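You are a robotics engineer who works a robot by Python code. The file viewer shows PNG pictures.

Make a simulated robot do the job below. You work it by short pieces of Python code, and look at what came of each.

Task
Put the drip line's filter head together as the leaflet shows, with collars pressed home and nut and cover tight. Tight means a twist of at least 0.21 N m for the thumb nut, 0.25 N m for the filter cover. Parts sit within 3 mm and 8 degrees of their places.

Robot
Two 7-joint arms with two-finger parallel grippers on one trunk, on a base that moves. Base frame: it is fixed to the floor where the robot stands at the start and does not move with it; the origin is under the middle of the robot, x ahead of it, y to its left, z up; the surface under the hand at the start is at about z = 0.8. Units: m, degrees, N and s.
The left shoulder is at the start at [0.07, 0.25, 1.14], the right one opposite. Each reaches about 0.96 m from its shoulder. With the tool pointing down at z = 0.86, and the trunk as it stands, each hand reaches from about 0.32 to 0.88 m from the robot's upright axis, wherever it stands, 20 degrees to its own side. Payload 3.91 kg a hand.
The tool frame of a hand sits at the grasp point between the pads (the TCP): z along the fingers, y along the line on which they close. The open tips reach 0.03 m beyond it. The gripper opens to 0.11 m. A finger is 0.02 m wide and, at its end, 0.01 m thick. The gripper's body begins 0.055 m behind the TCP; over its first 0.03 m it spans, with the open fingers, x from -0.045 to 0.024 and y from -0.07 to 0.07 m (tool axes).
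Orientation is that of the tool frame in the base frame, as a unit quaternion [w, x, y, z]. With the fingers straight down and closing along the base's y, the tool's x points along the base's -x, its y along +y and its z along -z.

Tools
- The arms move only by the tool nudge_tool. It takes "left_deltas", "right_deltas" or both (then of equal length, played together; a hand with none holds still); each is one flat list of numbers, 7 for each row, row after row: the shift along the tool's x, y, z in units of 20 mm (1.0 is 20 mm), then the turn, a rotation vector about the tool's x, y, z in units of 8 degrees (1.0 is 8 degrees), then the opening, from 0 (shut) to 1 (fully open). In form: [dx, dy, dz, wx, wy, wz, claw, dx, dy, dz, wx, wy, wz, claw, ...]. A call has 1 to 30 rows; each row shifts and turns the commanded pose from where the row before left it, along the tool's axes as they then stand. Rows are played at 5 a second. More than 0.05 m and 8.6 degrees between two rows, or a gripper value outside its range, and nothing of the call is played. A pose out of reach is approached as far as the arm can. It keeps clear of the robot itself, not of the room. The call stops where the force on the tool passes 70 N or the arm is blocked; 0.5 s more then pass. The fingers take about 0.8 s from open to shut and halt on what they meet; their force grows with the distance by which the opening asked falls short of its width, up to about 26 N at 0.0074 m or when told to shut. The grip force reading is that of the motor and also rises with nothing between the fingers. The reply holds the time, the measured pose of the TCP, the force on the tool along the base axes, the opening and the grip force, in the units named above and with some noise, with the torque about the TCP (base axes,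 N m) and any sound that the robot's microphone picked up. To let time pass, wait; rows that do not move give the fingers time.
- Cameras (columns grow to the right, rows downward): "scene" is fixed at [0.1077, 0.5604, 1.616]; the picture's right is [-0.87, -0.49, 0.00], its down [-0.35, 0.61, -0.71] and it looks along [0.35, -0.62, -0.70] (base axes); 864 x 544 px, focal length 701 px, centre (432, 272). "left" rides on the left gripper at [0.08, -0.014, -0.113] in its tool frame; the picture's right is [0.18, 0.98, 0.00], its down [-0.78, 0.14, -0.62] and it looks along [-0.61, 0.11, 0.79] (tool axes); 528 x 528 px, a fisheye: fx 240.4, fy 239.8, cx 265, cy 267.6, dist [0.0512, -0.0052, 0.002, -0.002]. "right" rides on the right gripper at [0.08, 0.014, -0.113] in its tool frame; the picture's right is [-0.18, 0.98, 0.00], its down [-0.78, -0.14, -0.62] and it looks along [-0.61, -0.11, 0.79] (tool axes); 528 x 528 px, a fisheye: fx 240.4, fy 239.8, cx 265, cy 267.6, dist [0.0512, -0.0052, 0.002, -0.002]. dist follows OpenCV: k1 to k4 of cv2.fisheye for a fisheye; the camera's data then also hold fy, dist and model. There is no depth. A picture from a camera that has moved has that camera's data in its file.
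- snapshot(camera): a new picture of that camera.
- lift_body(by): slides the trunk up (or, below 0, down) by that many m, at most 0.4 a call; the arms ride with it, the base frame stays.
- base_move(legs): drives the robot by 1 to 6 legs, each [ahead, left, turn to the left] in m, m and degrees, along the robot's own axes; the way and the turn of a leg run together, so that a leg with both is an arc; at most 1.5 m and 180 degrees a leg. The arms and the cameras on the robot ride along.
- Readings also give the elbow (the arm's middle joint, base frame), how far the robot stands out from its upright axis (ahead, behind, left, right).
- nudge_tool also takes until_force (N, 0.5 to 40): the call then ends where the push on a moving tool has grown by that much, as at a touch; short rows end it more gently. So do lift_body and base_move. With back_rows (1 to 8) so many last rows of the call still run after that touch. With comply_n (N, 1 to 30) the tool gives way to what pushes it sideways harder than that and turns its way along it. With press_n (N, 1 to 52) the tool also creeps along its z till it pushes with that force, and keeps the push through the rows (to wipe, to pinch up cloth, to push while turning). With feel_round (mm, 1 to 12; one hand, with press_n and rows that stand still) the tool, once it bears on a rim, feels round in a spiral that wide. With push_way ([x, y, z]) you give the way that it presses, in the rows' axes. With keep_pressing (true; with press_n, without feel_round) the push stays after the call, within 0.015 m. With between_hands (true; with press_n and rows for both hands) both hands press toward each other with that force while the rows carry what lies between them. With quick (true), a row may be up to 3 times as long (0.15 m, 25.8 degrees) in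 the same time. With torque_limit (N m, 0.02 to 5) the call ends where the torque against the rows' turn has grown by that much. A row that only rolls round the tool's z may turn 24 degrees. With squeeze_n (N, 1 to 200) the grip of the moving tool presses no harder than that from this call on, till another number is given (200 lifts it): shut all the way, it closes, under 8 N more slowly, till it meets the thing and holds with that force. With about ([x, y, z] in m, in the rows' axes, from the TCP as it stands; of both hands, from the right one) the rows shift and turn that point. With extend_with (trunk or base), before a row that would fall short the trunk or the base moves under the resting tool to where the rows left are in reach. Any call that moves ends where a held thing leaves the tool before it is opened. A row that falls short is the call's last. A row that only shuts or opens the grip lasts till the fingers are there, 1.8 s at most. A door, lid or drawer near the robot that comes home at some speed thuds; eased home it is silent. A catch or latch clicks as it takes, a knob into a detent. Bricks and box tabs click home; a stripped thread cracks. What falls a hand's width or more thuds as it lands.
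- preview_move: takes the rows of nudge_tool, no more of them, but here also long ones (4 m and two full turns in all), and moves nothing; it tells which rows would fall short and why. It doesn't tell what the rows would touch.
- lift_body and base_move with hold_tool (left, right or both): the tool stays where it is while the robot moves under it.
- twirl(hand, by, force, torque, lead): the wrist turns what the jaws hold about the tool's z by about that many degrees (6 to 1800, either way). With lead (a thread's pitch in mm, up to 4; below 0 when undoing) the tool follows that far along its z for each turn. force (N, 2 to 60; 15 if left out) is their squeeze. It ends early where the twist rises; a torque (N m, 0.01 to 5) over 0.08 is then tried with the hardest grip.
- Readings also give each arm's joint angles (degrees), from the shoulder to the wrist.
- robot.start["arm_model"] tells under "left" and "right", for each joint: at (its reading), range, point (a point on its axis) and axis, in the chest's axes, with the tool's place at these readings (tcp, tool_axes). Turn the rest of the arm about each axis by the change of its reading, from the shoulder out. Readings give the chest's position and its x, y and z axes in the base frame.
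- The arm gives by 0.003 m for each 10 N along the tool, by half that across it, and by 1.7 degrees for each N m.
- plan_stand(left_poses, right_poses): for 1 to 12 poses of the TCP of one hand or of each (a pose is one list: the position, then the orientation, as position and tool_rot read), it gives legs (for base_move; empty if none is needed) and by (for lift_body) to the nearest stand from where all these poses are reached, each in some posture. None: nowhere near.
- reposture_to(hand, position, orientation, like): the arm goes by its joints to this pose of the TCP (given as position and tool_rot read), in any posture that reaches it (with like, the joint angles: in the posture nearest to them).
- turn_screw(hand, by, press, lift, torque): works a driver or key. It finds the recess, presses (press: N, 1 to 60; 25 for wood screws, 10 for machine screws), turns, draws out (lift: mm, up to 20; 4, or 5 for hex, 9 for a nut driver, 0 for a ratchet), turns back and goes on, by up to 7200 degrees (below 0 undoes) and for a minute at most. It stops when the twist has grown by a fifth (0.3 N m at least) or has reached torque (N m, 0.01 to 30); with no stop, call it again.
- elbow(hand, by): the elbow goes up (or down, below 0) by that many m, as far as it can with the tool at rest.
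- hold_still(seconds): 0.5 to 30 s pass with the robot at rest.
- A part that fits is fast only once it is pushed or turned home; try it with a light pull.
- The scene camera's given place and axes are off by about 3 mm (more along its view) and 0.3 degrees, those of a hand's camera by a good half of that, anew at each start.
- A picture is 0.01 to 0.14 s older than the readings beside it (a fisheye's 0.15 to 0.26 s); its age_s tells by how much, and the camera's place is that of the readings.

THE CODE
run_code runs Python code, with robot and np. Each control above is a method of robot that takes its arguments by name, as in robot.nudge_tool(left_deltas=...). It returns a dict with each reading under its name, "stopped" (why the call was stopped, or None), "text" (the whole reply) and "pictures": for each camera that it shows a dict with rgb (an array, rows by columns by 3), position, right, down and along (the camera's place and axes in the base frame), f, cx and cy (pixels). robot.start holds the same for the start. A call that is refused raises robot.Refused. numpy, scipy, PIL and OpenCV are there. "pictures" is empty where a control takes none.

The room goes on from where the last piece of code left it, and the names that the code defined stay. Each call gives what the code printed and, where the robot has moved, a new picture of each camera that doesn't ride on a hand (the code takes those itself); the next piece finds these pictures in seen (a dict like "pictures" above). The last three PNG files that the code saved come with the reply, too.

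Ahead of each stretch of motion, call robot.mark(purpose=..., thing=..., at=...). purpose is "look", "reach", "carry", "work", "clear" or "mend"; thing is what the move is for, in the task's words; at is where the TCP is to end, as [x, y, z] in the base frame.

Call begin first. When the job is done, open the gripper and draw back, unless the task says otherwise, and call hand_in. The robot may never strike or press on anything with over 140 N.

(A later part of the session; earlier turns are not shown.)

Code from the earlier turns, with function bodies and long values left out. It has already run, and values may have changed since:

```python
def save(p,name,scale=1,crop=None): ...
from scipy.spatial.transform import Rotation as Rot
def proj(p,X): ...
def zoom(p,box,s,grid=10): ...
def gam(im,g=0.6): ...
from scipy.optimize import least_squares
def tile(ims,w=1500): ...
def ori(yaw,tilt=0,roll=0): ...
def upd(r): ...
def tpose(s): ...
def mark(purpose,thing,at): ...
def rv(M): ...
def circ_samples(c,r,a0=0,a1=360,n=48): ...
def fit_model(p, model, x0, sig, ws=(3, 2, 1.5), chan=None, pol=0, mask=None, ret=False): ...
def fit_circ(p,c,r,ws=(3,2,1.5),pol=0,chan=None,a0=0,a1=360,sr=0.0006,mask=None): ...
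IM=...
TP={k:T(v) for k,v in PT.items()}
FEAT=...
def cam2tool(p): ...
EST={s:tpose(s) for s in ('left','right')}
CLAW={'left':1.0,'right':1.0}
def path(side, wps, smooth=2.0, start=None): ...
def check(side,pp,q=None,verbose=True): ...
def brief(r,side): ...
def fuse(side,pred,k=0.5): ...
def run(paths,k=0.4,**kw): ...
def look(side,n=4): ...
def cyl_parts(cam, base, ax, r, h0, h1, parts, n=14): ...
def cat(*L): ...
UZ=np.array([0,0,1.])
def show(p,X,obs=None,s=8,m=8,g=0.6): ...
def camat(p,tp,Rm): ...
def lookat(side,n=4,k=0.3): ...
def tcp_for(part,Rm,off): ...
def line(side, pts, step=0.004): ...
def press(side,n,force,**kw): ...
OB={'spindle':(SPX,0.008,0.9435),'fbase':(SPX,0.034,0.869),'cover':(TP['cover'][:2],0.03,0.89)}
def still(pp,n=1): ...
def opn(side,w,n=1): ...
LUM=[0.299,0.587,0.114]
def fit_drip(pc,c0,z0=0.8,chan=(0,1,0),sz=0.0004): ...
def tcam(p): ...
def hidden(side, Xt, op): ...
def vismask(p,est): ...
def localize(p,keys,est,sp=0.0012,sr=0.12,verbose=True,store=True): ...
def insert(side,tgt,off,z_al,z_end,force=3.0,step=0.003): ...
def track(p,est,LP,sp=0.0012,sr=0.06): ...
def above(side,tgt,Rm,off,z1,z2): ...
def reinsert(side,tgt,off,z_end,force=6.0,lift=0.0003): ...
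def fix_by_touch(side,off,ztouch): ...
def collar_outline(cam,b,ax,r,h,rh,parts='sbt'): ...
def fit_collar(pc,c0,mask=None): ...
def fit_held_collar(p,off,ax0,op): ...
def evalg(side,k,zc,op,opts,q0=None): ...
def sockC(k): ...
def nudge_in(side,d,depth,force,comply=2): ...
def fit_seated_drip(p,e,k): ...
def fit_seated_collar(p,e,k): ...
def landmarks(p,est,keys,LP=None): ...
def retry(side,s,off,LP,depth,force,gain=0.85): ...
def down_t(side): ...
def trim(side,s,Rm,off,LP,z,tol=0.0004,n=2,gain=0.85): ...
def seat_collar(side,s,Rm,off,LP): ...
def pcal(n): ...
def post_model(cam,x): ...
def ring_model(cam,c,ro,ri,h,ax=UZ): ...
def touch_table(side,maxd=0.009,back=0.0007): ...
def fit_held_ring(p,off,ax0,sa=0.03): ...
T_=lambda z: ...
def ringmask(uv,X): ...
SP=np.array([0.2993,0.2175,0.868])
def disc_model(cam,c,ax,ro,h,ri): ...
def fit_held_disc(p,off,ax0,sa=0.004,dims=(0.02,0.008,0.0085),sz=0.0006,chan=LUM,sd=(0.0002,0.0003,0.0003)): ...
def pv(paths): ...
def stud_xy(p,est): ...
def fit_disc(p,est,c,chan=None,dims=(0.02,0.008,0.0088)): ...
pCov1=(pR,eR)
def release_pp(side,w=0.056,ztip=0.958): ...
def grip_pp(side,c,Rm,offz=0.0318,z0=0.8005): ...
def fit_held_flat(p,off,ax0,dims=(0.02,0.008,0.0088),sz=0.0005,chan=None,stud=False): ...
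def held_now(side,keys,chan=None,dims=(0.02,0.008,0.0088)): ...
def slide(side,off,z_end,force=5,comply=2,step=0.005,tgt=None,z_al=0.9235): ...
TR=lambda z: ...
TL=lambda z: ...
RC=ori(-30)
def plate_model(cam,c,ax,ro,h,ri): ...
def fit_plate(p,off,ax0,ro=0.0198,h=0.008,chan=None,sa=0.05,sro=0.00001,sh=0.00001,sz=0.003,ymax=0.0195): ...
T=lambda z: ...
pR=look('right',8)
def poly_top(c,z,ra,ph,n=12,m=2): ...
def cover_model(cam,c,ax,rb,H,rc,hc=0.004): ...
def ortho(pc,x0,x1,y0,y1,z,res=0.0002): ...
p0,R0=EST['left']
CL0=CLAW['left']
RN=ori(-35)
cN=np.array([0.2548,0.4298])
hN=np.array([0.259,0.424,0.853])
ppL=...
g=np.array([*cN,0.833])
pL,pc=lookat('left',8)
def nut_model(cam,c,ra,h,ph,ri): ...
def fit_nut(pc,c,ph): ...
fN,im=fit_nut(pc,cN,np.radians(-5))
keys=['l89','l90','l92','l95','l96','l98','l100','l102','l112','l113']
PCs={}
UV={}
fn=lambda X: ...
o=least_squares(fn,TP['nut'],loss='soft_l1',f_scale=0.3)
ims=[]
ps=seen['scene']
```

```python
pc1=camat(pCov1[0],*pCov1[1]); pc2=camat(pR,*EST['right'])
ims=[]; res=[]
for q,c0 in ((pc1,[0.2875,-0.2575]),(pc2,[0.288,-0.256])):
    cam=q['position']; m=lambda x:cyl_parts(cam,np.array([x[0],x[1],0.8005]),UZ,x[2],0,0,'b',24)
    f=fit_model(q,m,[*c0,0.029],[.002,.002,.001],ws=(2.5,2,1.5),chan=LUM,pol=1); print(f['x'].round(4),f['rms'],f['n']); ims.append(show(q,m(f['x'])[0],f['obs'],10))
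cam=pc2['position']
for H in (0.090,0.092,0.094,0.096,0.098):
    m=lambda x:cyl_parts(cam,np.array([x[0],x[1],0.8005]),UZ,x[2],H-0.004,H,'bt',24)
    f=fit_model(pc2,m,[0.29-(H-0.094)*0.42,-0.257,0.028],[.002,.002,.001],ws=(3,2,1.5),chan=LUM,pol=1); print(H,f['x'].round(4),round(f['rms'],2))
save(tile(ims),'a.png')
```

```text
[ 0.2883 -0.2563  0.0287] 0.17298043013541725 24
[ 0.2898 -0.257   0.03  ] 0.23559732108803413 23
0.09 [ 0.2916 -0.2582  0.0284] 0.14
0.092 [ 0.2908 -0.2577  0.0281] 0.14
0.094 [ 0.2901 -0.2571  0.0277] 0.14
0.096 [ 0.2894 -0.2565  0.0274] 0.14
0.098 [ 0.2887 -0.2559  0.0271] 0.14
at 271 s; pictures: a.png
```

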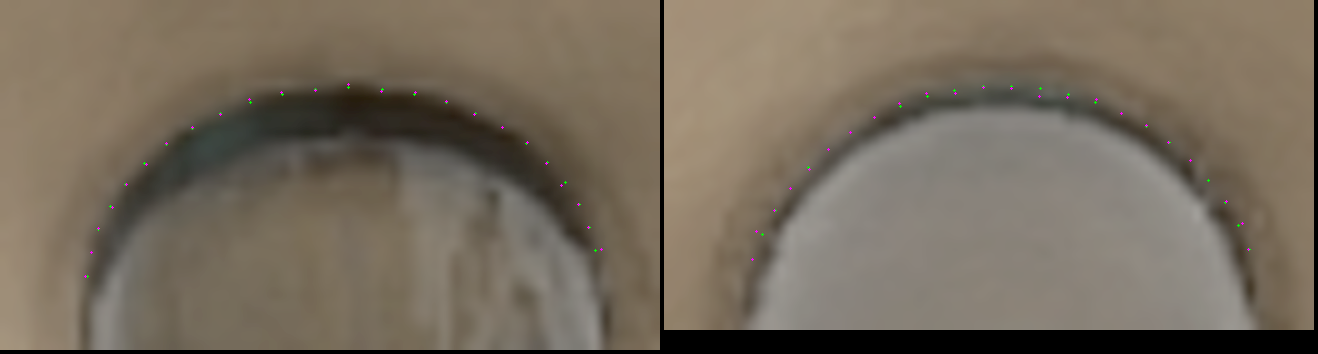

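```python
OB.pop('cover')
gN=np.array([0.2553,0.4301,0.8336]); RN=ori(-35.3)
ppL=still(path('left',[(gN+[0,0,0.012],RN,None,0.007),(gN,RN,None,0.006)],1.0),2); cL=check('left',ppL)
cC=np.array([0.2887,-0.2562]); gC=np.array([*cC,0.880])
ppR=still(path('right',[(gC+[0,0,0.05],RC,None,0.02),(gC+[0,0,0.008],RC,None,0.018),(gC,RC,None,0.008)],1.0),2); cR=check('right',ppR)
n=max(len(ppL),len(ppR)); ppL+=[ppL[-1]]*(n-len(ppL)); ppR+=[ppR[-1]]*(n-len(ppR))
ppL+=[(gN,RN,0.0)]*4; ppR+=[(gC,RC,0.0)]*4
assert pv({'left':ppL,'right':ppR})
r=run({'left':ppL,'right':ppR}); FEAT.pop('nut',None)
pL=look('left',8); pR=look('right',8)
save(tile([gam(zoom(pL,(210,185,320,285),6),.6),gam(zoom(pR,(190,130,340,320),4),.6)]),'a.png')
```

```text
left 7 rows; ikerr 0.0001 {} q [  78.   69. -122.  140. -127.   68. -128.] sw 16
right 8 rows; ikerr 0.0002 {} q [  73.   77.  -96.  121. -106.   73. -111.] sw 9
every row is in reach
left t 274.0 stop None p [0.2553 0.4316 0.8334] F [-0.8 -0.7  1.5] T [-0.   -0.02 -0.01] w 0.027 g 26.3 q [  80.   70. -122.  141. -127.   69. -128.] sw 16
   >> left joints allow a turn about the tool's z of: [50.0, -310.0]
   >> right joints allow a turn about the tool's z of: [280.0, -60.0]
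   err mm [-0.   1.5 -0.2] deg [-0.01 -0.11  0.01]
right t 274.0 stop None p [ 0.2882 -0.2555  0.8799] F [-0.   0.1 -0.4] T [-0.02  0.02  0.  ] w 0.0543 g 26.1 q [  75.   78.  -96.  123. -104.   74. -111.] sw 8
   >> left joints allow a turn about the tool's z of: [50.0, -310.0]
   >> right joints allow a turn about the tool's z of: [280.0, -60.0]
   err mm [-0.5  0.7 -0.1] deg [0.25 0.21 0.09]
at 274 s; pictures: scene, a.png
```

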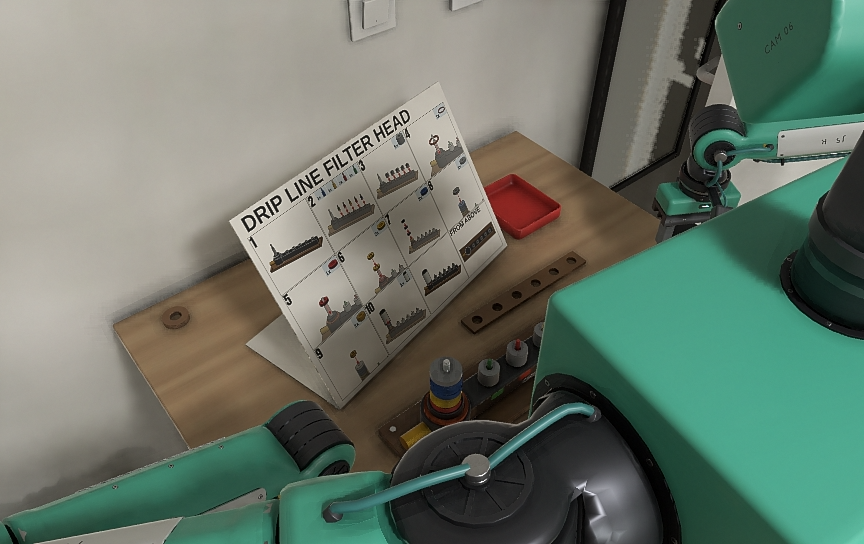

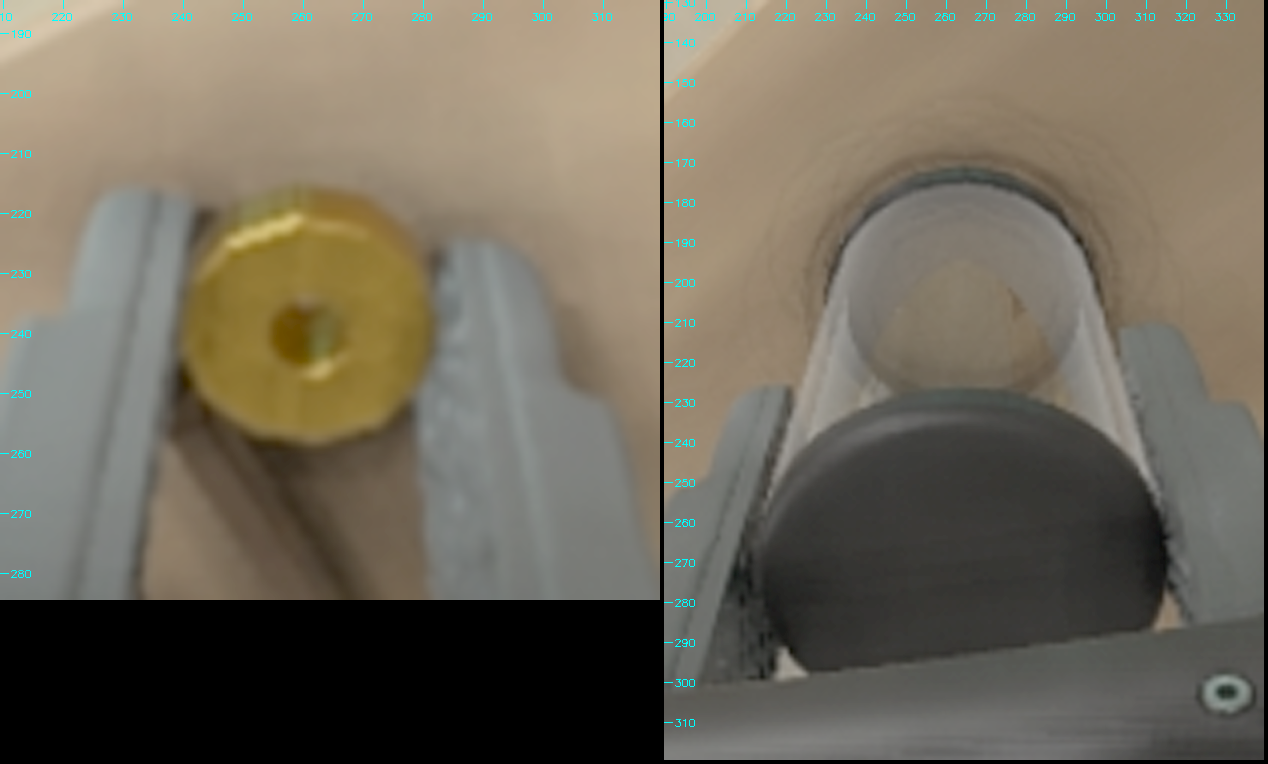

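```python
def fit_held_nut(p,off,zfix=True,ra=0.0138):
    # off: centre of the nut's top face in tool axes
    tc=tcam(p)
    def m(x):
        X,T,O=poly_top(x[:2],x[2],x[3],x[4]); return cat((X,T,O),circ_samples([x[0],x[1],x[2]],x[5],n=16))
    mk=lambda uv,X:1.0*(np.abs(X[:,1])<0.013)*np.r_[X[:24,0]<0.004,np.ones(16)]
    f=fit_model(tc,m,[*off,ra,0,0.004],[.002,.001,0.00002 if zfix else 0.002,0.0002 if zfix else 0.00001,0.1,.0004],ws=(3,2,1.5),chan=None,mask=mk); x=f['x']
    print('nut top',x[:3].round(5),x[3].round(5),np.degrees(x[4]).round(1),x[5].round(4),round(f['rms'],2),f['n']); return x,show(tc,m(x)[0],f['obs'],12)
e=EST['left']; zt=e[0][2]-0.8145
xN,im=fit_held_nut(pL,[0,0,zt]); save(im,'a.png'); pNut0=pL
OFFN=np.array([xN[0],xN[1],e[0][2]-0.8005]); print(OFFN)
for yw in (70,85):
    Rp=ori(yw); TN=lambda z:tcp_for([*SP[:2],z],Rp,OFFN)
    ppL=still(path('left',[(e[0]+[0.001,-0.001,0.016],None,None,0.01),((0.275,0.405,0.875),ori(-22),None,0.025),((0.298,0.35,0.935),ori(5),None,0.03),((0.305,0.28,0.995),ori(40),None,0.03),(TN(0.966),ori(yw-8),None,0.025),(TN(0.951),Rp,None,0.008)],2.0),2)
    cL=check('left',[(a,b,0.028/0.11) for a,b,_ in ppL]); ok=pv({'left':ppL})
print([np.round(a+b@OFFN,3).tolist() for a,b,_ in ppL])
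```

```text
nut top [ 0.0009 -0.0002  0.019 ] 0.01366 -0.9 0.0039 0.24 22
[ 0.0009 -0.0002  0.033 ]
left 22 rows; ikerr 0.0001 {'hand-spindle': (0.015, 19), 'hand-spindle2': (0.034, 19), 'hand-stack': (0.025, 19)} q [ 91.  33. -97. 132. -94.  85.  -2.] sw 3
every row is in reach
left 24 rows; ikerr 0.0001 {'hand-spindle': (0.015, 21), 'hand-spindle2': (0.034, 21), 'hand-stack': (0.025, 21)} q [ 91.  33. -97. 132. -94.  85.  13.] sw 3
every row is in reach
[[0.255, 0.431, 0.803], [0.255, 0.43, 0.81], [0.26, 0.424, 0.822], [0.268, 0.413, 0.834], [0.276, 0.399, 0.848], [0.282, 0.385, 0.863], [0.288, 0.371, 0.879], [0.294, 0.357, 0.894], [0.297, 0.343, 0.907], [0.299, 0.33, 0.919], [0.301, 0.316, 0.931], [0.302, 0.302, 0.942], [0.303, 0.288, 0.954], [0.304, 0.276, 0.961], [0.303, 0.264, 0.963], [0.302, 0.253, 0.964], [0.301, 0.241, 0.964], [0.3, 0.23, 0.965], [0.299, 0.221, 0.964], [0.299, 0.218, 0.959], [0.299, 0.217, 0.953], [0.299, 0.218, 0.951], [0.299, 0.218, 0.951], [0.299, 0.218, 0.951]]
at 274 s; pictures: scene, a.png
```

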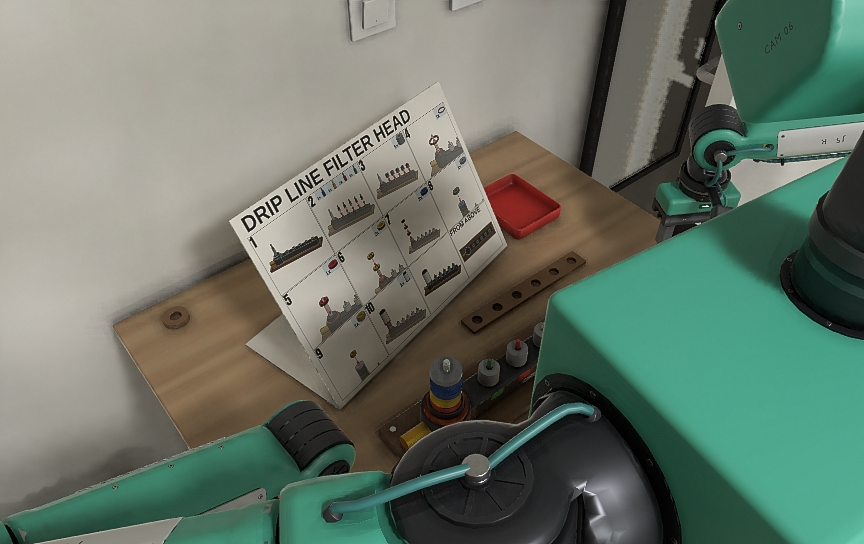

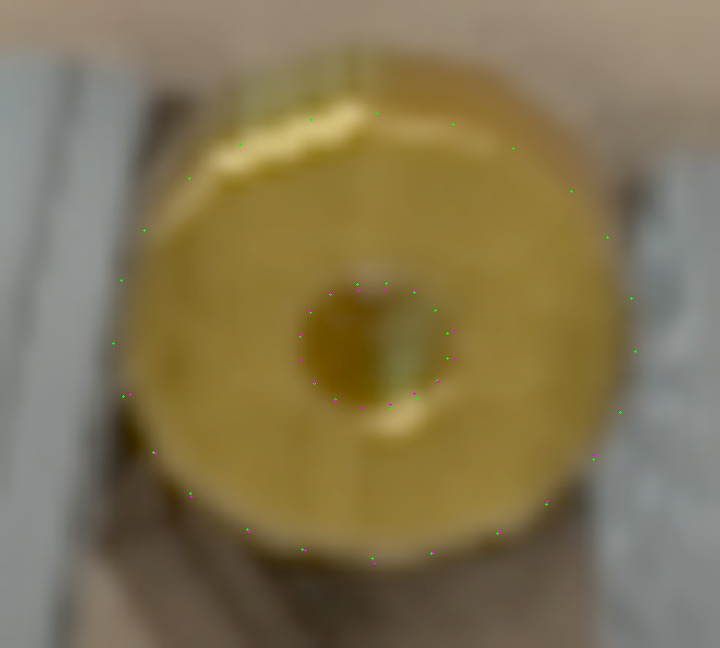

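```python
mark('carry','thumb nut',TN(0.94))
r=run({'left':ppL})
pL=look('left',8)
eL=localize(pL,['scrA','scrB','scrC','h1','h2','h3'],EST['left'])
print(eL[0]+eL[1]@OFFN-SP, np.degrees(rv(eL[1]@Rp.T)))
xN2,im=fit_held_nut(pL,xN[:3]); save(tile([im,gam(zoom(pL,(215,150,315,275),6),.5)]),'a.png'); save(gam(pL['rgb'],.6),'b.png',2)
```

```text
left t 279.5 stop None p [0.2993 0.2185 0.9824] F [ 0.6 -0.3 -1.1] T [0.02 0.02 0.02] w 0.027 g 26.6 q [ 91.  33. -97. 133. -94.  85.  13.] sw 3
   >> left joints allow a turn about the tool's z of: [180.0, -160.0]
   err mm [ 0.1  0.1 -1.6] deg [ 0.    0.   -0.33]
loc d [-0.4  -2.02  0.13] [-0.04  0.01 -0.03] {'h1': 0.08}
[-0.0004 -0.002   0.0825] [-0.0372  0.0091 -0.1641]
nut top [ 0.0008 -0.      0.019 ] 0.01309 0.8 0.004 0.14 25
at 280 s; pictures: scene, a.png, b.png
```

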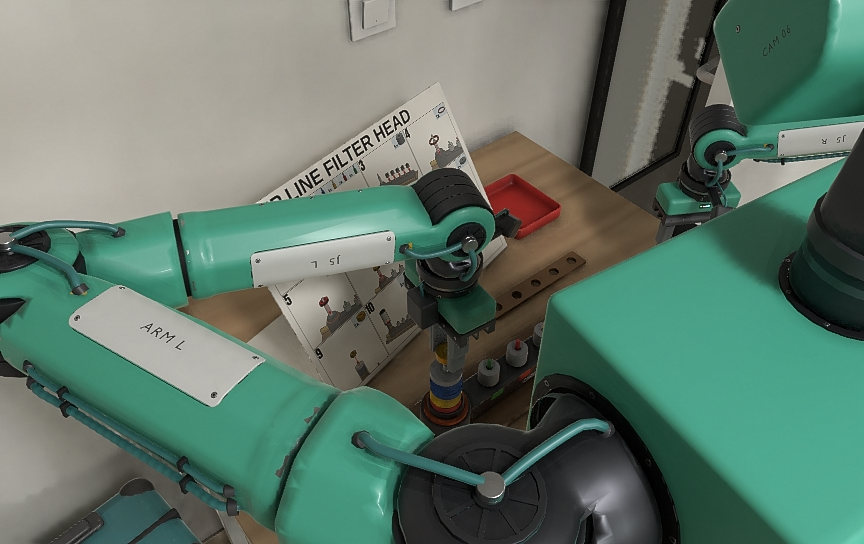

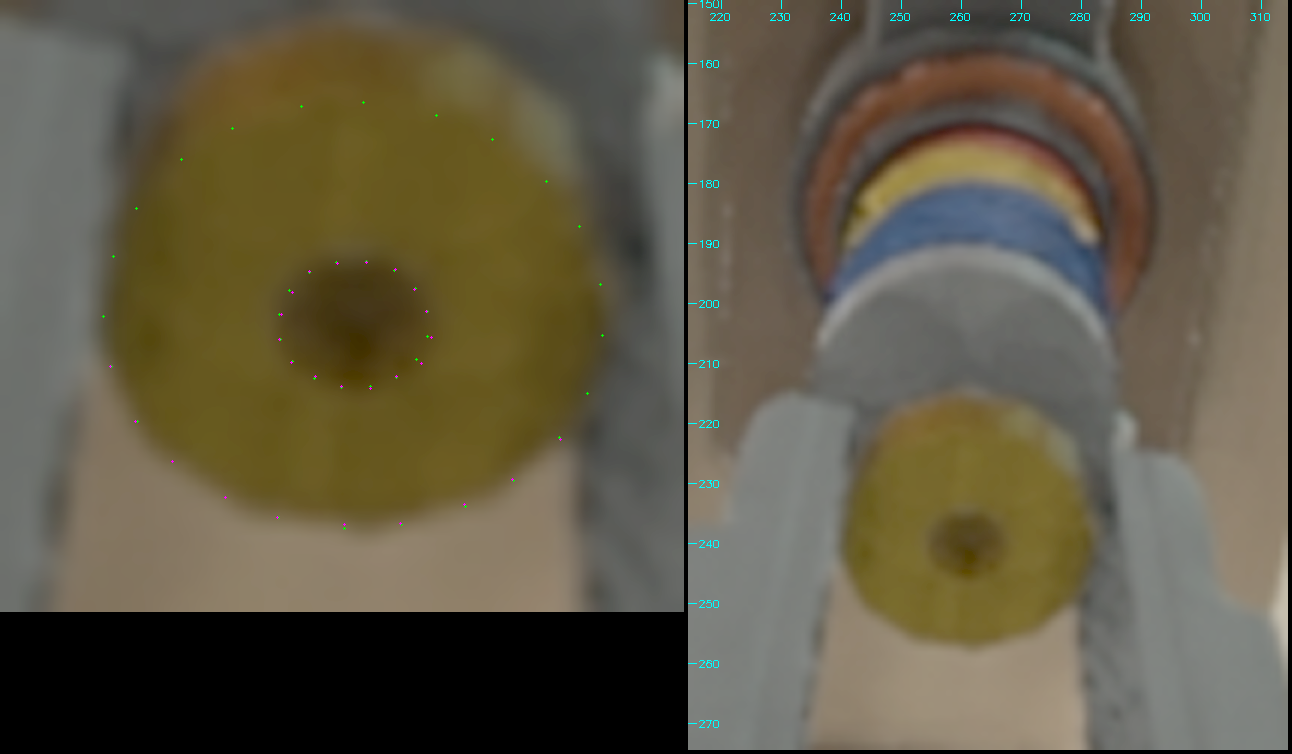

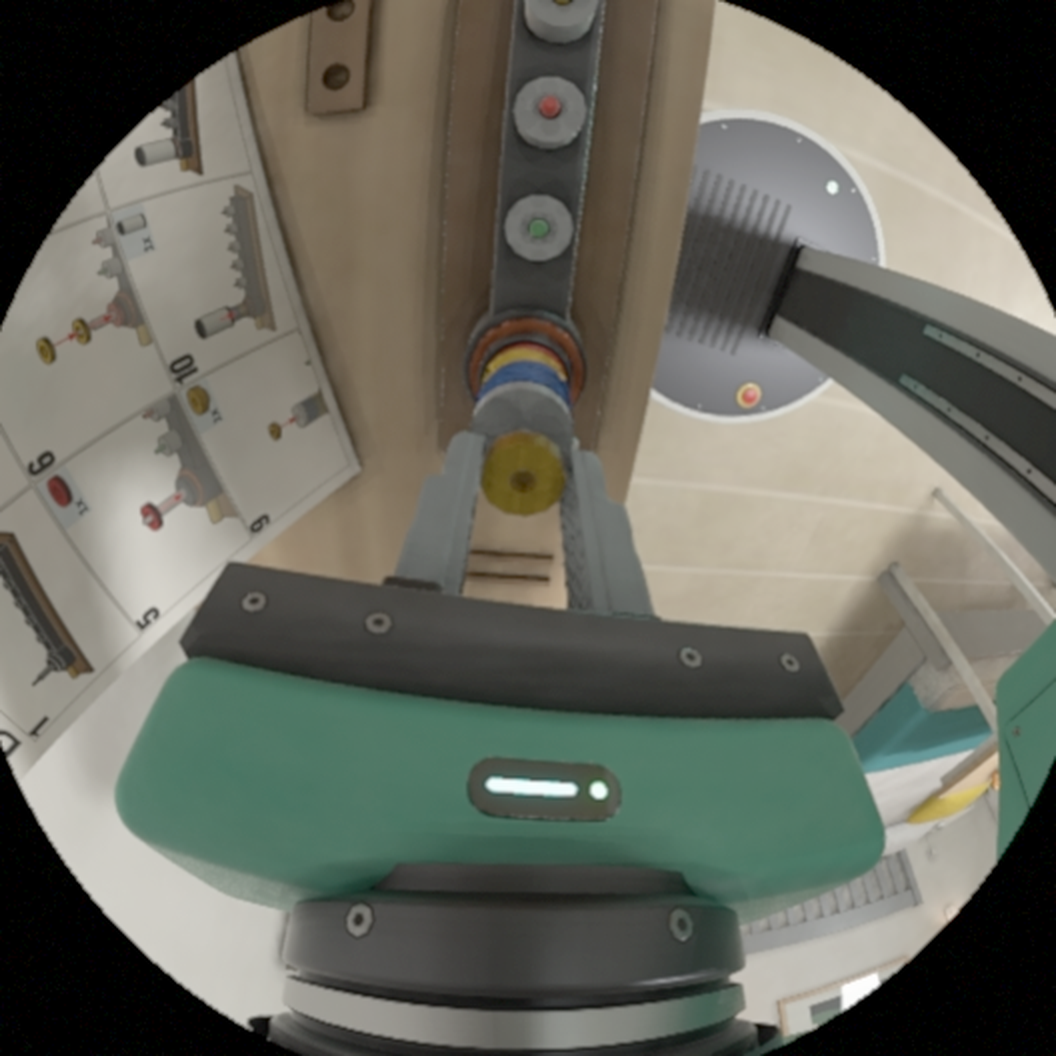

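```python
def feats(p,est,plate=True,verbose=True):
    pc=camat(p,*est); cam=pc['position']; mk=vismask(p,est); out=[]; ims=[]
    def one(name,c,r,model,z,sg,pol=0,chan=LUM,sr=0.0004,mask=mk):
        X=model([c[0],c[1],r])[0]
        if mask(proj(pc,X),X).mean()<0.5: return
        f=fit_model(pc,model,[c[0],c[1],r],[.002,.002,sr],ws=(3,2,1.5),chan=chan,pol=pol,mask=mask)
        if f is None or f['rms']>0.45: return
        out.append((name,np.array([c[0],c[1],z]),proj(pc,np.array([[f['x'][0],f['x'][1],z]]))[0],sg)); ims.append(show(pc,model(f['x'])[0],f['obs'],6,g=0.5))
        if verbose: print(name,((f['x'][:2]-c[:2])*1000).round(2),f['x'][2].round(4),round(f['rms'],2),f['n'])
    for k in ('C1','C2','C3'):
        one(k,TP[k],0.0144,lambda x:cyl_parts(cam,np.array([x[0],x[1],0.8504]),UZ,x[2],0,0.0225,'bt',18),0.865,0.15,pol=-1)
    for k in ('h1','h2','scrA','scrB'):
        r_,pol=FEAT[k]; one(k,TP[k],r_,lambda x:circ_samples([x[0],x[1],TP[k][2]],x[2]),TP[k][2],0.3 if k[0]=='h' else 0.15,pol=pol,mask=lambda uv,X:mk(uv,X)*float(mk(uv,X).min()))
    if plate: one('plate',SP,0.0198,lambda x:cyl_parts(cam,np.array([x[0],x[1],0.921]),UZ,x[2],0,0.008,'bn',18),0.925,0.3,sr=0.00005)
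    return out,ims
def loc2(p,est,plate=True,sp=0.0012,sr=0.1,verbose=True):
    F,ims=feats(p,est,plate,verbose)
    def pose_(x): return est[0]+x[:3],Rot.from_rotvec(x[3:]).as_matrix()@est[1]
    X=np.array([a[1] for a in F]); UV=np.array([a[2] for a in F]); sg=np.array([a[3] for a in F])[:,None]
    fn=lambda x:np.r_[((proj(camat(p,*pose_(x)),X)-UV)/sg).ravel(),x[:3]/sp,x[3:]/np.radians(sr)]
    o=least_squares(fn,np.zeros(6),loss='soft_l1',x_scale=1e-3); e=np.linalg.norm(o.fun[:-6].reshape(-1,2)*sg,axis=1)
    print('loc2 d',(o.x[:3]*1000).round(2),np.degrees(o.x[3:]).round(2),{a[0]:round(float(v),2) for a,v in zip(F,e)}); return pose_(o.x),ims
eL,ims=loc2(pL,eL); eL,ims=loc2(pL,eL); print(eL[0]+eL[1]@OFFN-SP); save(tile(ims),'a.png')
```

```text
C1 [ 0.07 -0.35] 0.0146 0.3 36
C2 [-0.26  0.  ] 0.0145 0.14 36
C3 [-0.11 -0.4 ] 0.0146 0.1 18
h1 [0.01 0.1 ] 0.008 0.09 48
plate [ 0.53 -0.07] 0.0198 0.36 25
loc2 d [-0.17  0.21 -0.21] [-0.   -0.03  0.07] {'C1': 0.17, 'C2': 0.38, 'C3': 0.1, 'h1': 0.41, 'plate': 0.52}
C1 [ 0.05 -0.16] 0.0146 0.31 36
C2 [-0.21  0.25] 0.0144 0.14 36
C3 [ 0.01 -0.11] 0.0146 0.1 18
h1 [0.07 0.48] 0.008 0.1 48
plate [0.39 0.07] 0.0198 0.39 26
loc2 d [-0.1   0.02 -0.09] [-0.01 -0.03  0.02] {'C1': 0.18, 'C2': 0.39, 'C3': 0.09, 'h1': 0.45, 'plate': 0.41}
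[-0.0006 -0.0018  0.0822]
at 280 s; pictures: a.png
```

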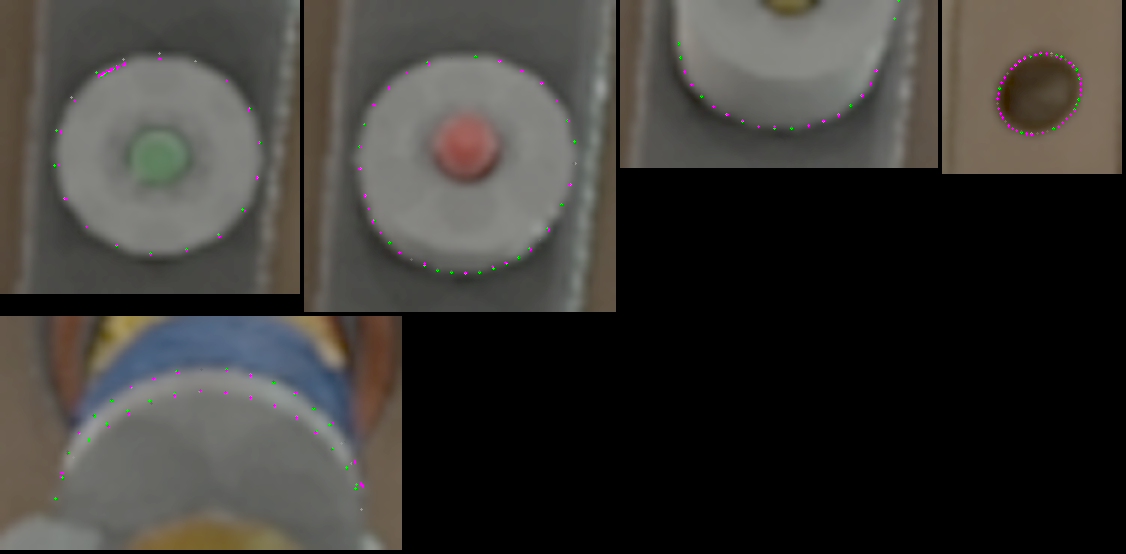

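```python
OFFN=np.array([0.00085,-0.0001,0.033]); EST['left']=eL; Rm=eL[1]; T=lambda z:tcp_for([0.2994,0.2175,z],Rm,OFFN)
pp=line('left',[T(0.9485),T(0.9475),T(0.944)],0.0025); EST_=EST['left']; EST['left']=(pp[-1][0],Rm); pp+=line('left',[T(0.928)],0.003); EST['left']=EST_
r=run({'left':pp},until_force=3.0,comply_n=1.5); print('part',EST['left'][0]+EST['left'][1]@OFFN)
pL=look('left',6); eL,ims=loc2(pL,EST['left']); EST['left']=eL; print(eL[0]+eL[1]@OFFN)
xN2,im=fit_held_nut(pL,xN[:3]); save(tile([im,gam(zoom(pL,(215,150,315,275),6),.5)]),'a.png')
```

```text
left t 281.3 stop stopped in row 7 (left hand): the force on the tool changed by as much as was asked; the commanded pose now lies on the row's line, as far along as the tool got p [0.3002 0.2189 0.9799] F [ 1.3  0.7 -0.1] T [-0.03  0.01  0.04] w 0.027 g 26.0 q [ 91.  33. -97. 133. -94.  85.  13.] sw 3
   >> left joints allow a turn about the tool's z of: [180.0, -160.0]
   >> stopped in row 7 (left hand): the force on the tool changed by as much as was asked; the commanded pose now lies on the row's line, as far along as the tool got
part [0.3002 0.218  0.9469]
C1 [0.6  0.65] 0.0148 0.34 36
C2 [0.19 0.73] 0.0145 0.12 36
h1 [0.85 0.37] 0.008 0.09 48
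loc2 d [-0.44 -0.71 -0.17] [0.01 0.05 0.06] {'C1': 0.17, 'C2': 0.28, 'h1': 0.28}
[0.2998 0.2173 0.9467]
nut top [ 0.0008 -0.0001  0.019 ] 0.01314 0.1 0.0039 0.15 22
at 281 s; pictures: scene, a.png
```

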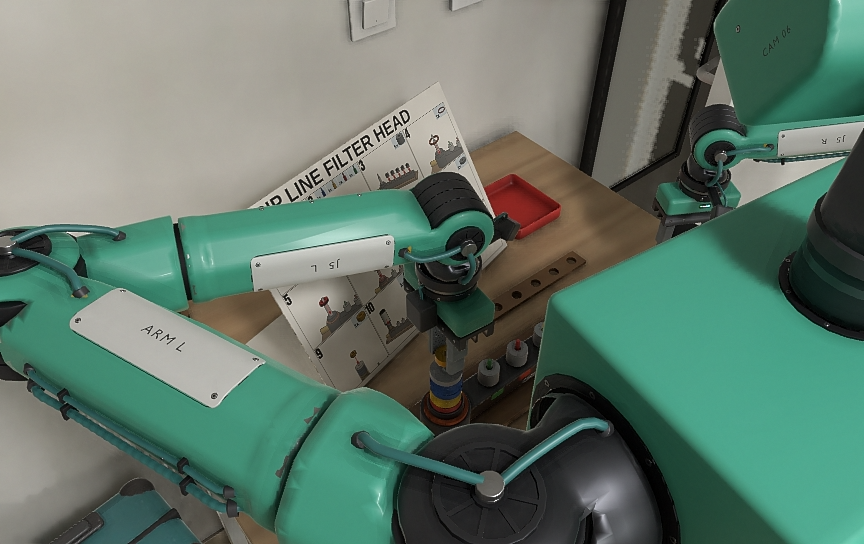

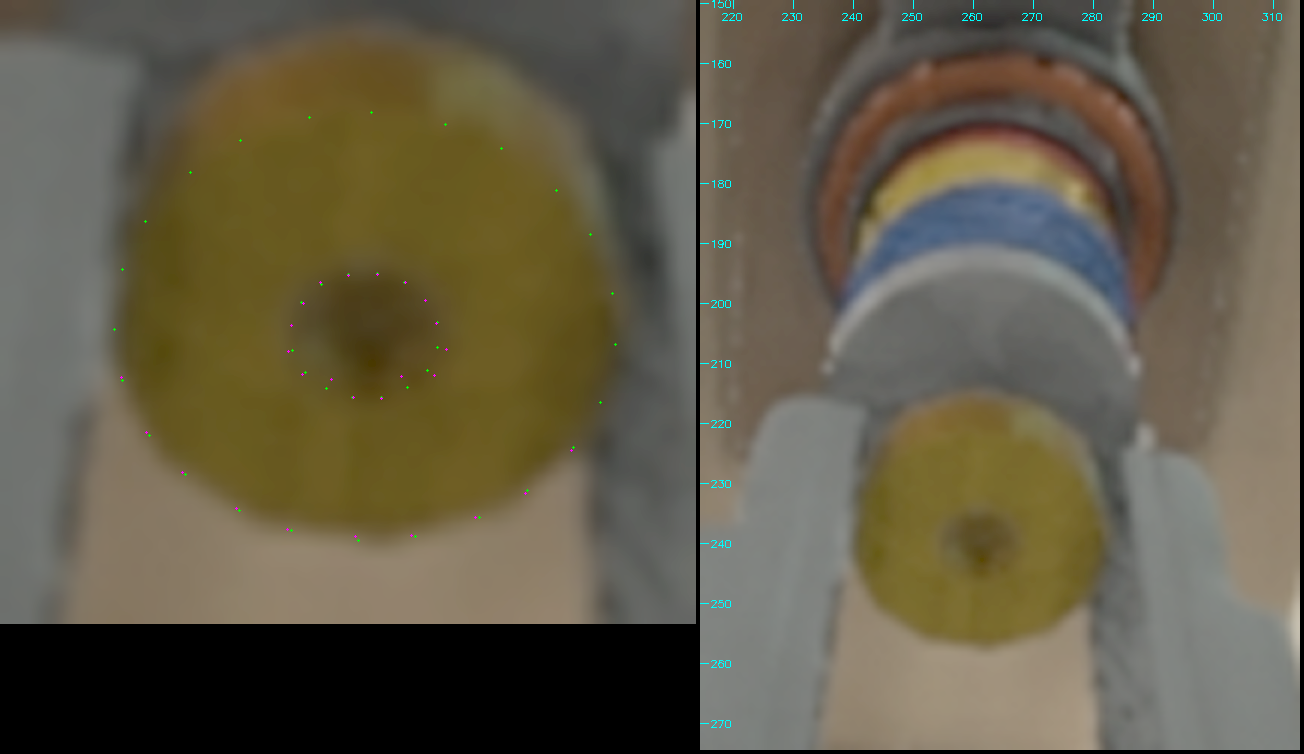

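```python
mark('work','thumb nut',T(0.93))
z0=tpose('left')[0]
r=press('left',3,6,feel_round=2); print('moved',((tpose('left')[0]-z0)*1000).round(2))
pL=look('left',6); eL,ims=loc2(pL,EST['left']); EST['left']=eL; print(eL[0]+eL[1]@OFFN)
xN2,im=fit_held_nut(pL,xN[:3]); save(tile([im,gam(zoom(pL,(215,150,315,275),6),.5)]),'a.png')
```

```text
left t 293.3 stop stopped in row 3 (left hand): it sank and bears again, or is held from two sides; the commanded pose is now the measured one p [0.2998 0.2186 0.9658] F [-2.6 -1.3  1.3] T [-0.04  0.04  0.  ] w 0.0268 g 26.3 q [ 88.  34. -97. 133. -96.  84.  12.] sw 2
   >> left joints allow a turn about the tool's z of: [180.0, -160.0]
   >> the left tool went since the first touch: [0.0005, 0.0006, -0.0004]
   >> stopped in row 3 (left hand): it sank and bears again, or is held from two sides; the commanded pose is now the measured one
moved [ -0.43  -0.27 -14.1 ]
C1 [ 0.85 -0.39] 0.0146 0.39 36
C2 [0.42 0.23] 0.0143 0.15 36
h1 [0.02 0.38] 0.008 0.11 48
plate [ 0.81 -0.56] 0.0198 0.35 30
loc2 d [-0.73  0.14  1.08] [-0.03 -0.01  0.06] {'C1': 0.41, 'C2': 0.26, 'h1': 0.17, 'plate': 0.14}
[0.2987 0.2172 0.9339]
nut top [ 0.0021 -0.      0.019 ] 0.01388 -0.1 0.003 0.17 24
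at 293 s; pictures: scene, a.png
```

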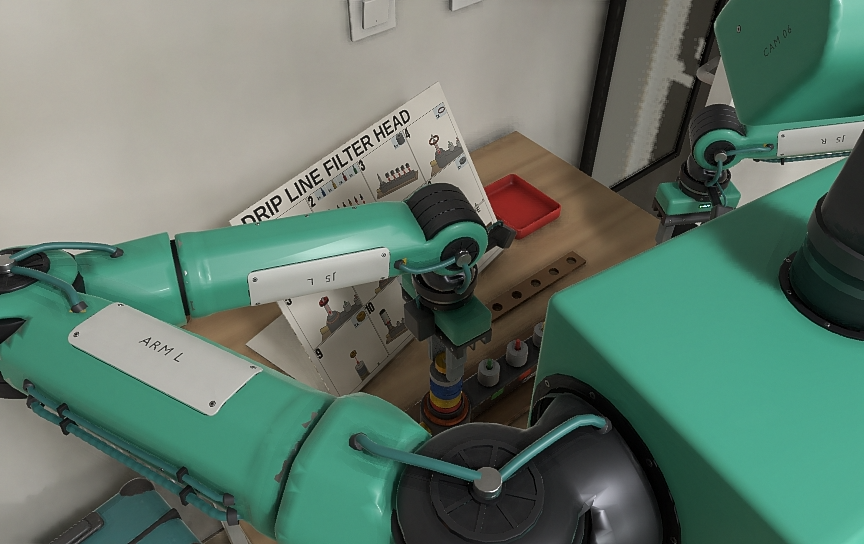

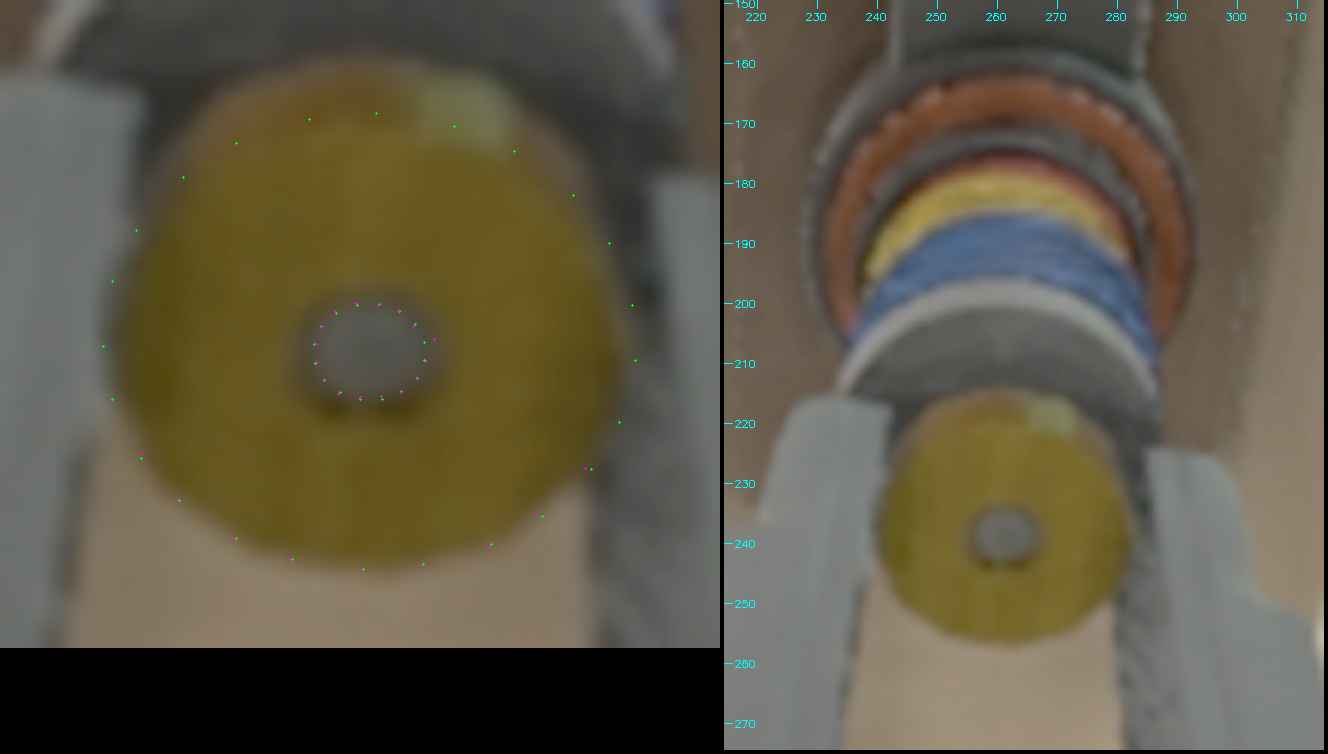

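```python
def stroke(side,deg,off,push=4,tq=0.3,step=21,**kw):
    n=int(np.ceil(abs(deg)/step)); rows=([0,0,0,0,0,deg/n/8,CLAW[side]])*n
    a=dict(press_n=push) if push else {}
    if tq: a['torque_limit']=tq
    if off is not None: a['about']=[float(off[0]),float(off[1]),0.0]
    p0,R0=tpose(side)
    r=upd(robot.nudge_tool(**{side+'_deltas':[float(v) for v in rows]},**a,**kw)); brief(r,side); fuse(side,None)
    print('   moved',((tpose(side)[0]-p0)*1000).round(2),'turn',np.degrees(rv(R0.T@tpose(side)[1])).round(1)); return r
r=stroke('left',168,OFFN)
pL=look('left',6); eL,ims=loc2(pL,EST['left']); EST['left']=eL; print(eL[0]+eL[1]@OFFN)
xN2,im=fit_held_nut(pL,xN[:3]); save(tile([im,gam(zoom(pL,(215,150,315,275),6),.5)]),'a.png')
```

```text
left t 295.4 stop None p [0.2995 0.2183 0.9656] F [-2.5 -0.8  4.4] T [-0.02  0.1   0.05] w 0.027 g 25.9 q [  91.   33. -100.  133.  -96.   81. -156.] sw 5
   >> left joints allow a turn about the tool's z of: [10.0, -330.0]
   moved [-0.3  -0.33 -0.2 ] turn [  0.2   0.3 168.3]
C1 [-3.34  2.32] 0.0147 0.44 13
scrA [1.52 0.23] 0.0043 0.11 48
scrB [1.82 2.63] 0.0041 0.06 48
plate [0.37 1.68] 0.0198 0.32 31
loc2 d [ 0.18 -1.18  1.03] [-0.08 -0.05  1.94] {'C1': 0.44, 'scrA': 0.02, 'scrB': 0.01, 'plate': 0.98}
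[0.299  0.2171 0.9336]
nut top [ 0.0014 -0.0002  0.019 ] 0.01375 9.2 0.0028 0.19 24
at 295 s; pictures: scene, a.png
```

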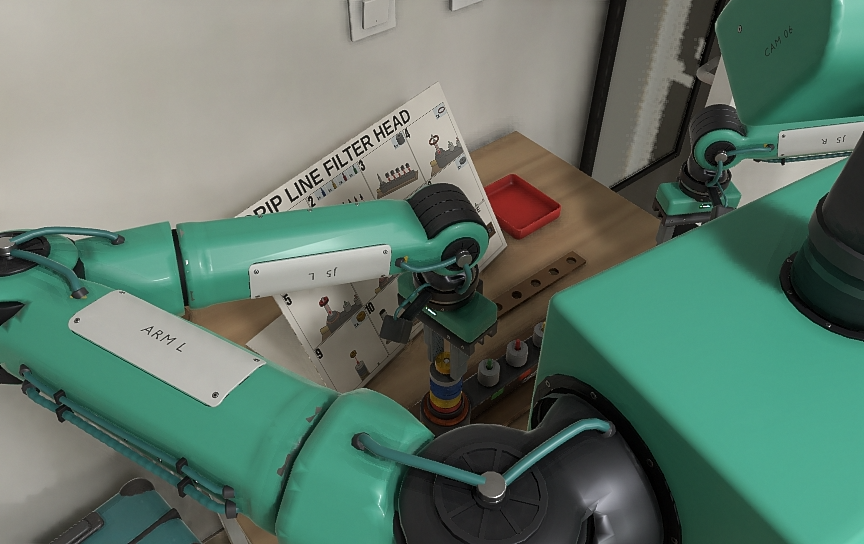

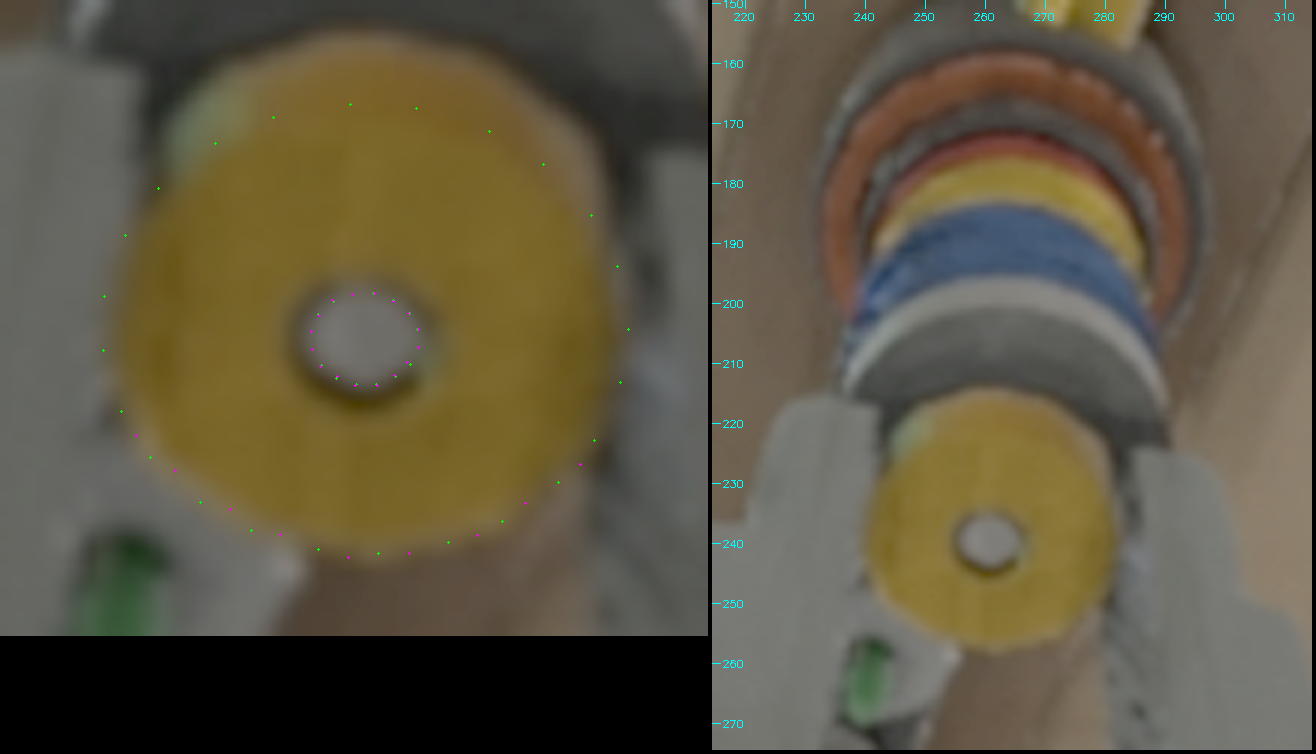

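```python
pL=look('left',8); e0=cam2tool(pL); eL,ims=loc2(pL,e0); eL,ims=loc2(pL,eL); print(eL[0],eL[0]+eL[1]@OFFN, 'stud in tool',eL[1].T@(np.array([0.2993,0.2175,0.9455])-eL[0]),'tilt',np.degrees(eL[1][:2,2]))
tc=tcam(pL)
f=fit_model(tc,lambda x:circ_samples([x[0],x[1],0.0205],x[2],n=20),[0.0008,0,0.003],[.002,.002,.0005],ws=(2,1.5,1),chan=LUM,pol=-1); print(f['x'],f['rms'])
save(tile([gam(zoom(pL,(235,205,290,265),12),.5)]+ims),'a.png')
```

```text
scrA [ 1.51 -0.86] 0.0043 0.11 48
scrB [1.52 1.47] 0.0042 0.06 48
plate [0.34 0.41] 0.0198 0.39 31
loc2 d [-0.42 -0.18  0.47] [-0.01  0.03  0.98] {'scrA': 0.43, 'scrB': 0.61, 'plate': 0.07}
C1 [-2.82 -0.08] 0.0151 0.43 12
scrA [ 0.08 -0.46] 0.0043 0.11 48
scrB [-0.06  0.64] 0.0042 0.07 48
plate [-0.05  0.06] 0.0198 0.39 31
loc2 d [ 0.81 -0.03 -0.16] [-0.03 -0.05  0.89] {'C1': 0.71, 'scrA': 0.07, 'scrB': 0.03, 'plate': 1.1}
[0.2995 0.2173 0.967 ] [0.2989 0.2172 0.934 ] stud in tool [0.0008 0.0002 0.0215] tilt [-0.6776 -1.528 ]
[ 0.0005 -0.      0.0028] 0.09633510033847922
at 295 s; pictures: a.png
```

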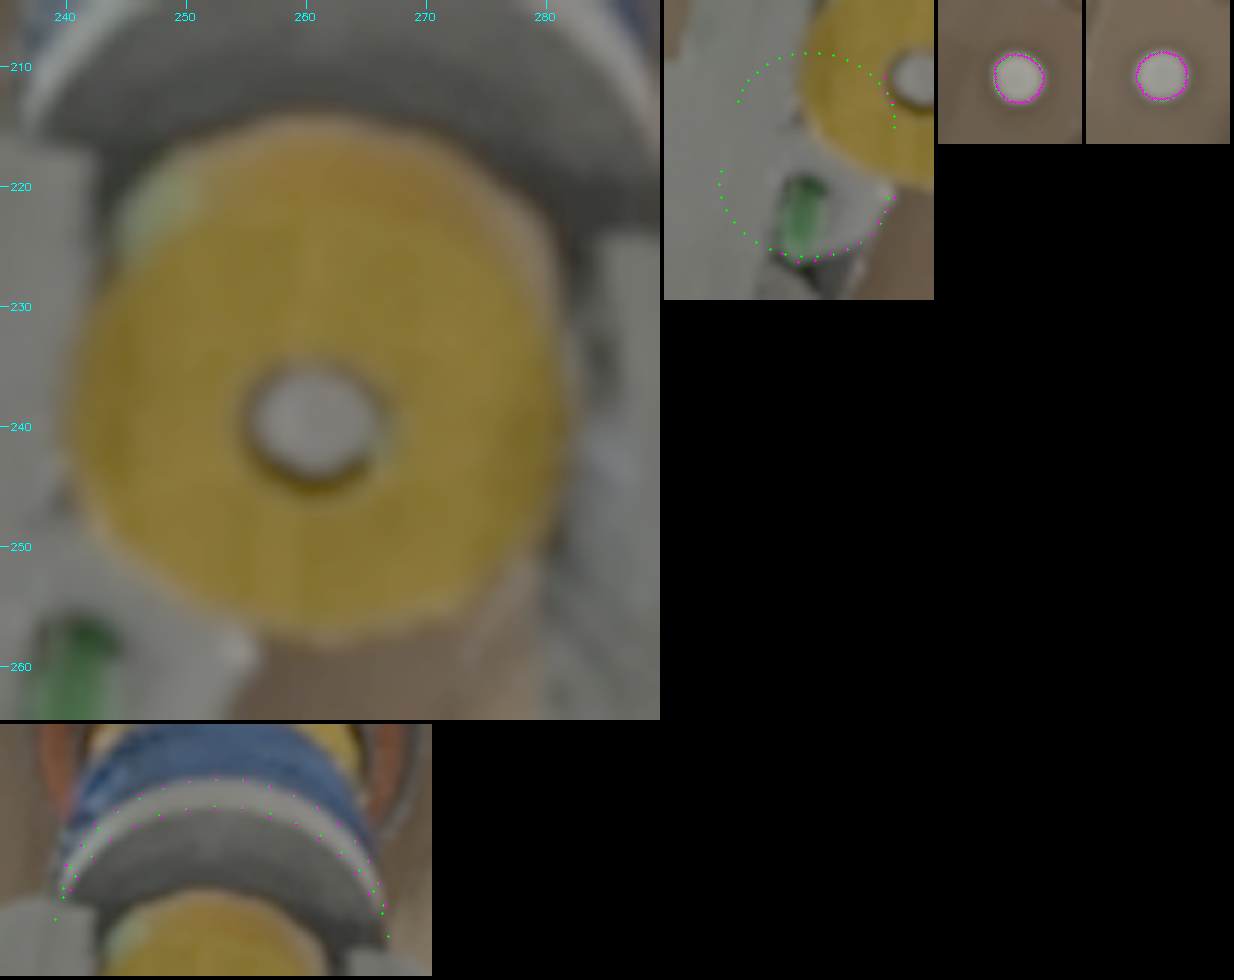

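```python
p_,R_=tpose('left'); print(p_,np.degrees(R_[:2,2]),np.degrees(np.arctan2(-R_[1,0],-R_[0,0])))
print(np.degrees(e0[1][:2,2]), np.degrees(eL[1][:2,2]),np.degrees(np.arctan2(-eL[1][1,0],-eL[1][0,0])), pL.get('age_s'))
for k in [k for k in IM if k[0]=='l'][-5:]:
    t_,R2=cam2tool(IM[k]); print(k,t_,np.degrees(R2[:2,2]).round(2))
```

```text
[0.2995 0.2183 0.9656] [-0.8284 -1.3733] -83.36017910302272
[-0.7435 -1.4661] [-0.6776 -1.528 ] -81.42819482213635 0.156
l118 [0.2998 0.2165 0.9847] [-0.15  0.09]
l119 [0.3    0.2184 0.9786] [-0.17  0.09]
l120 [0.2993 0.2202 0.9675] [-0.65 -1.2 ]
l121 [0.2991 0.2175 0.9667] [-0.74 -1.47]
l122 [0.2991 0.2175 0.9667] [-0.74 -1.47]
at 295 s; pictures: none, as the robot has not moved
```

```python
p_,R_=tpose('left'); yw=np.degrees(np.arctan2(-R_[1,0],-R_[0,0]))
EST['left']=(np.array([0.2995,0.2175,0.9666]),R_)
w=0.038/0.11; pp=[(EST['left'][0],R_,w)]
c=np.array([0.2993,0.2175,0.9668]); pp.append((c,ori(yw),w))
pp+=[(c,ori(yw+22.5*(i+1)),w) for i in range(8)]; pp=still(pp,2)
r=run({'left':pp},k=0.3)
pL=look('left',8); eL,ims=loc2(pL,EST['left']); print(eL[0],np.degrees(eL[1][:2,2]))
tc=tcam(pL); f=fit_model(tc,lambda x:circ_samples([x[0],x[1],eL[0][2]-0.9455],x[2],n=20),[0.0,0,0.003],[.002,.002,.0005],ws=(3,2,1.5,1),chan=LUM,pol=-1); print('stud in tool',f['x'],f['rms'])
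save(tile([gam(zoom(pL,(215,165,310,275),8),.5)]+ims),'a.png')
```

```text
left t 298.2 stop None p [0.2991 0.2178 0.9648] F [-0.4  0.5 -0.1] T [-0.02 -0.01 -0.05] w 0.0377 g 0.0 q [ 85.  33. -93. 133. -98.  89.  25.] sw -1
   >> left joints allow a turn about the tool's z of: [190.0, -150.0]
   err mm [-0.2  0.3 -2. ] deg [ 0.2  -0.12  0.31]
C1 [-1.63 -1.1 ] 0.0145 0.17 36
C2 [-2.15 -1.39] 0.0145 0.22 34
C3 [-2.59 -2.12] 0.0148 0.19 17
scrB [5.39 2.05] 0.0047 0.45 28
plate [-0.16 -0.45] 0.0198 0.38 30
loc2 d [ 0.1   1.07 -1.87] [-0.01  0.    0.78] {'C1': 0.39, 'C2': 0.19, 'C3': 0.27, 'scrB': 4.26, 'plate': 0.49}
[0.2993 0.2187 0.9643] [0.0305 0.0518]
stud in tool [0.001  0.0011 0.0028] 0.0736557340239112
at 298 s; pictures: scene, a.png
```

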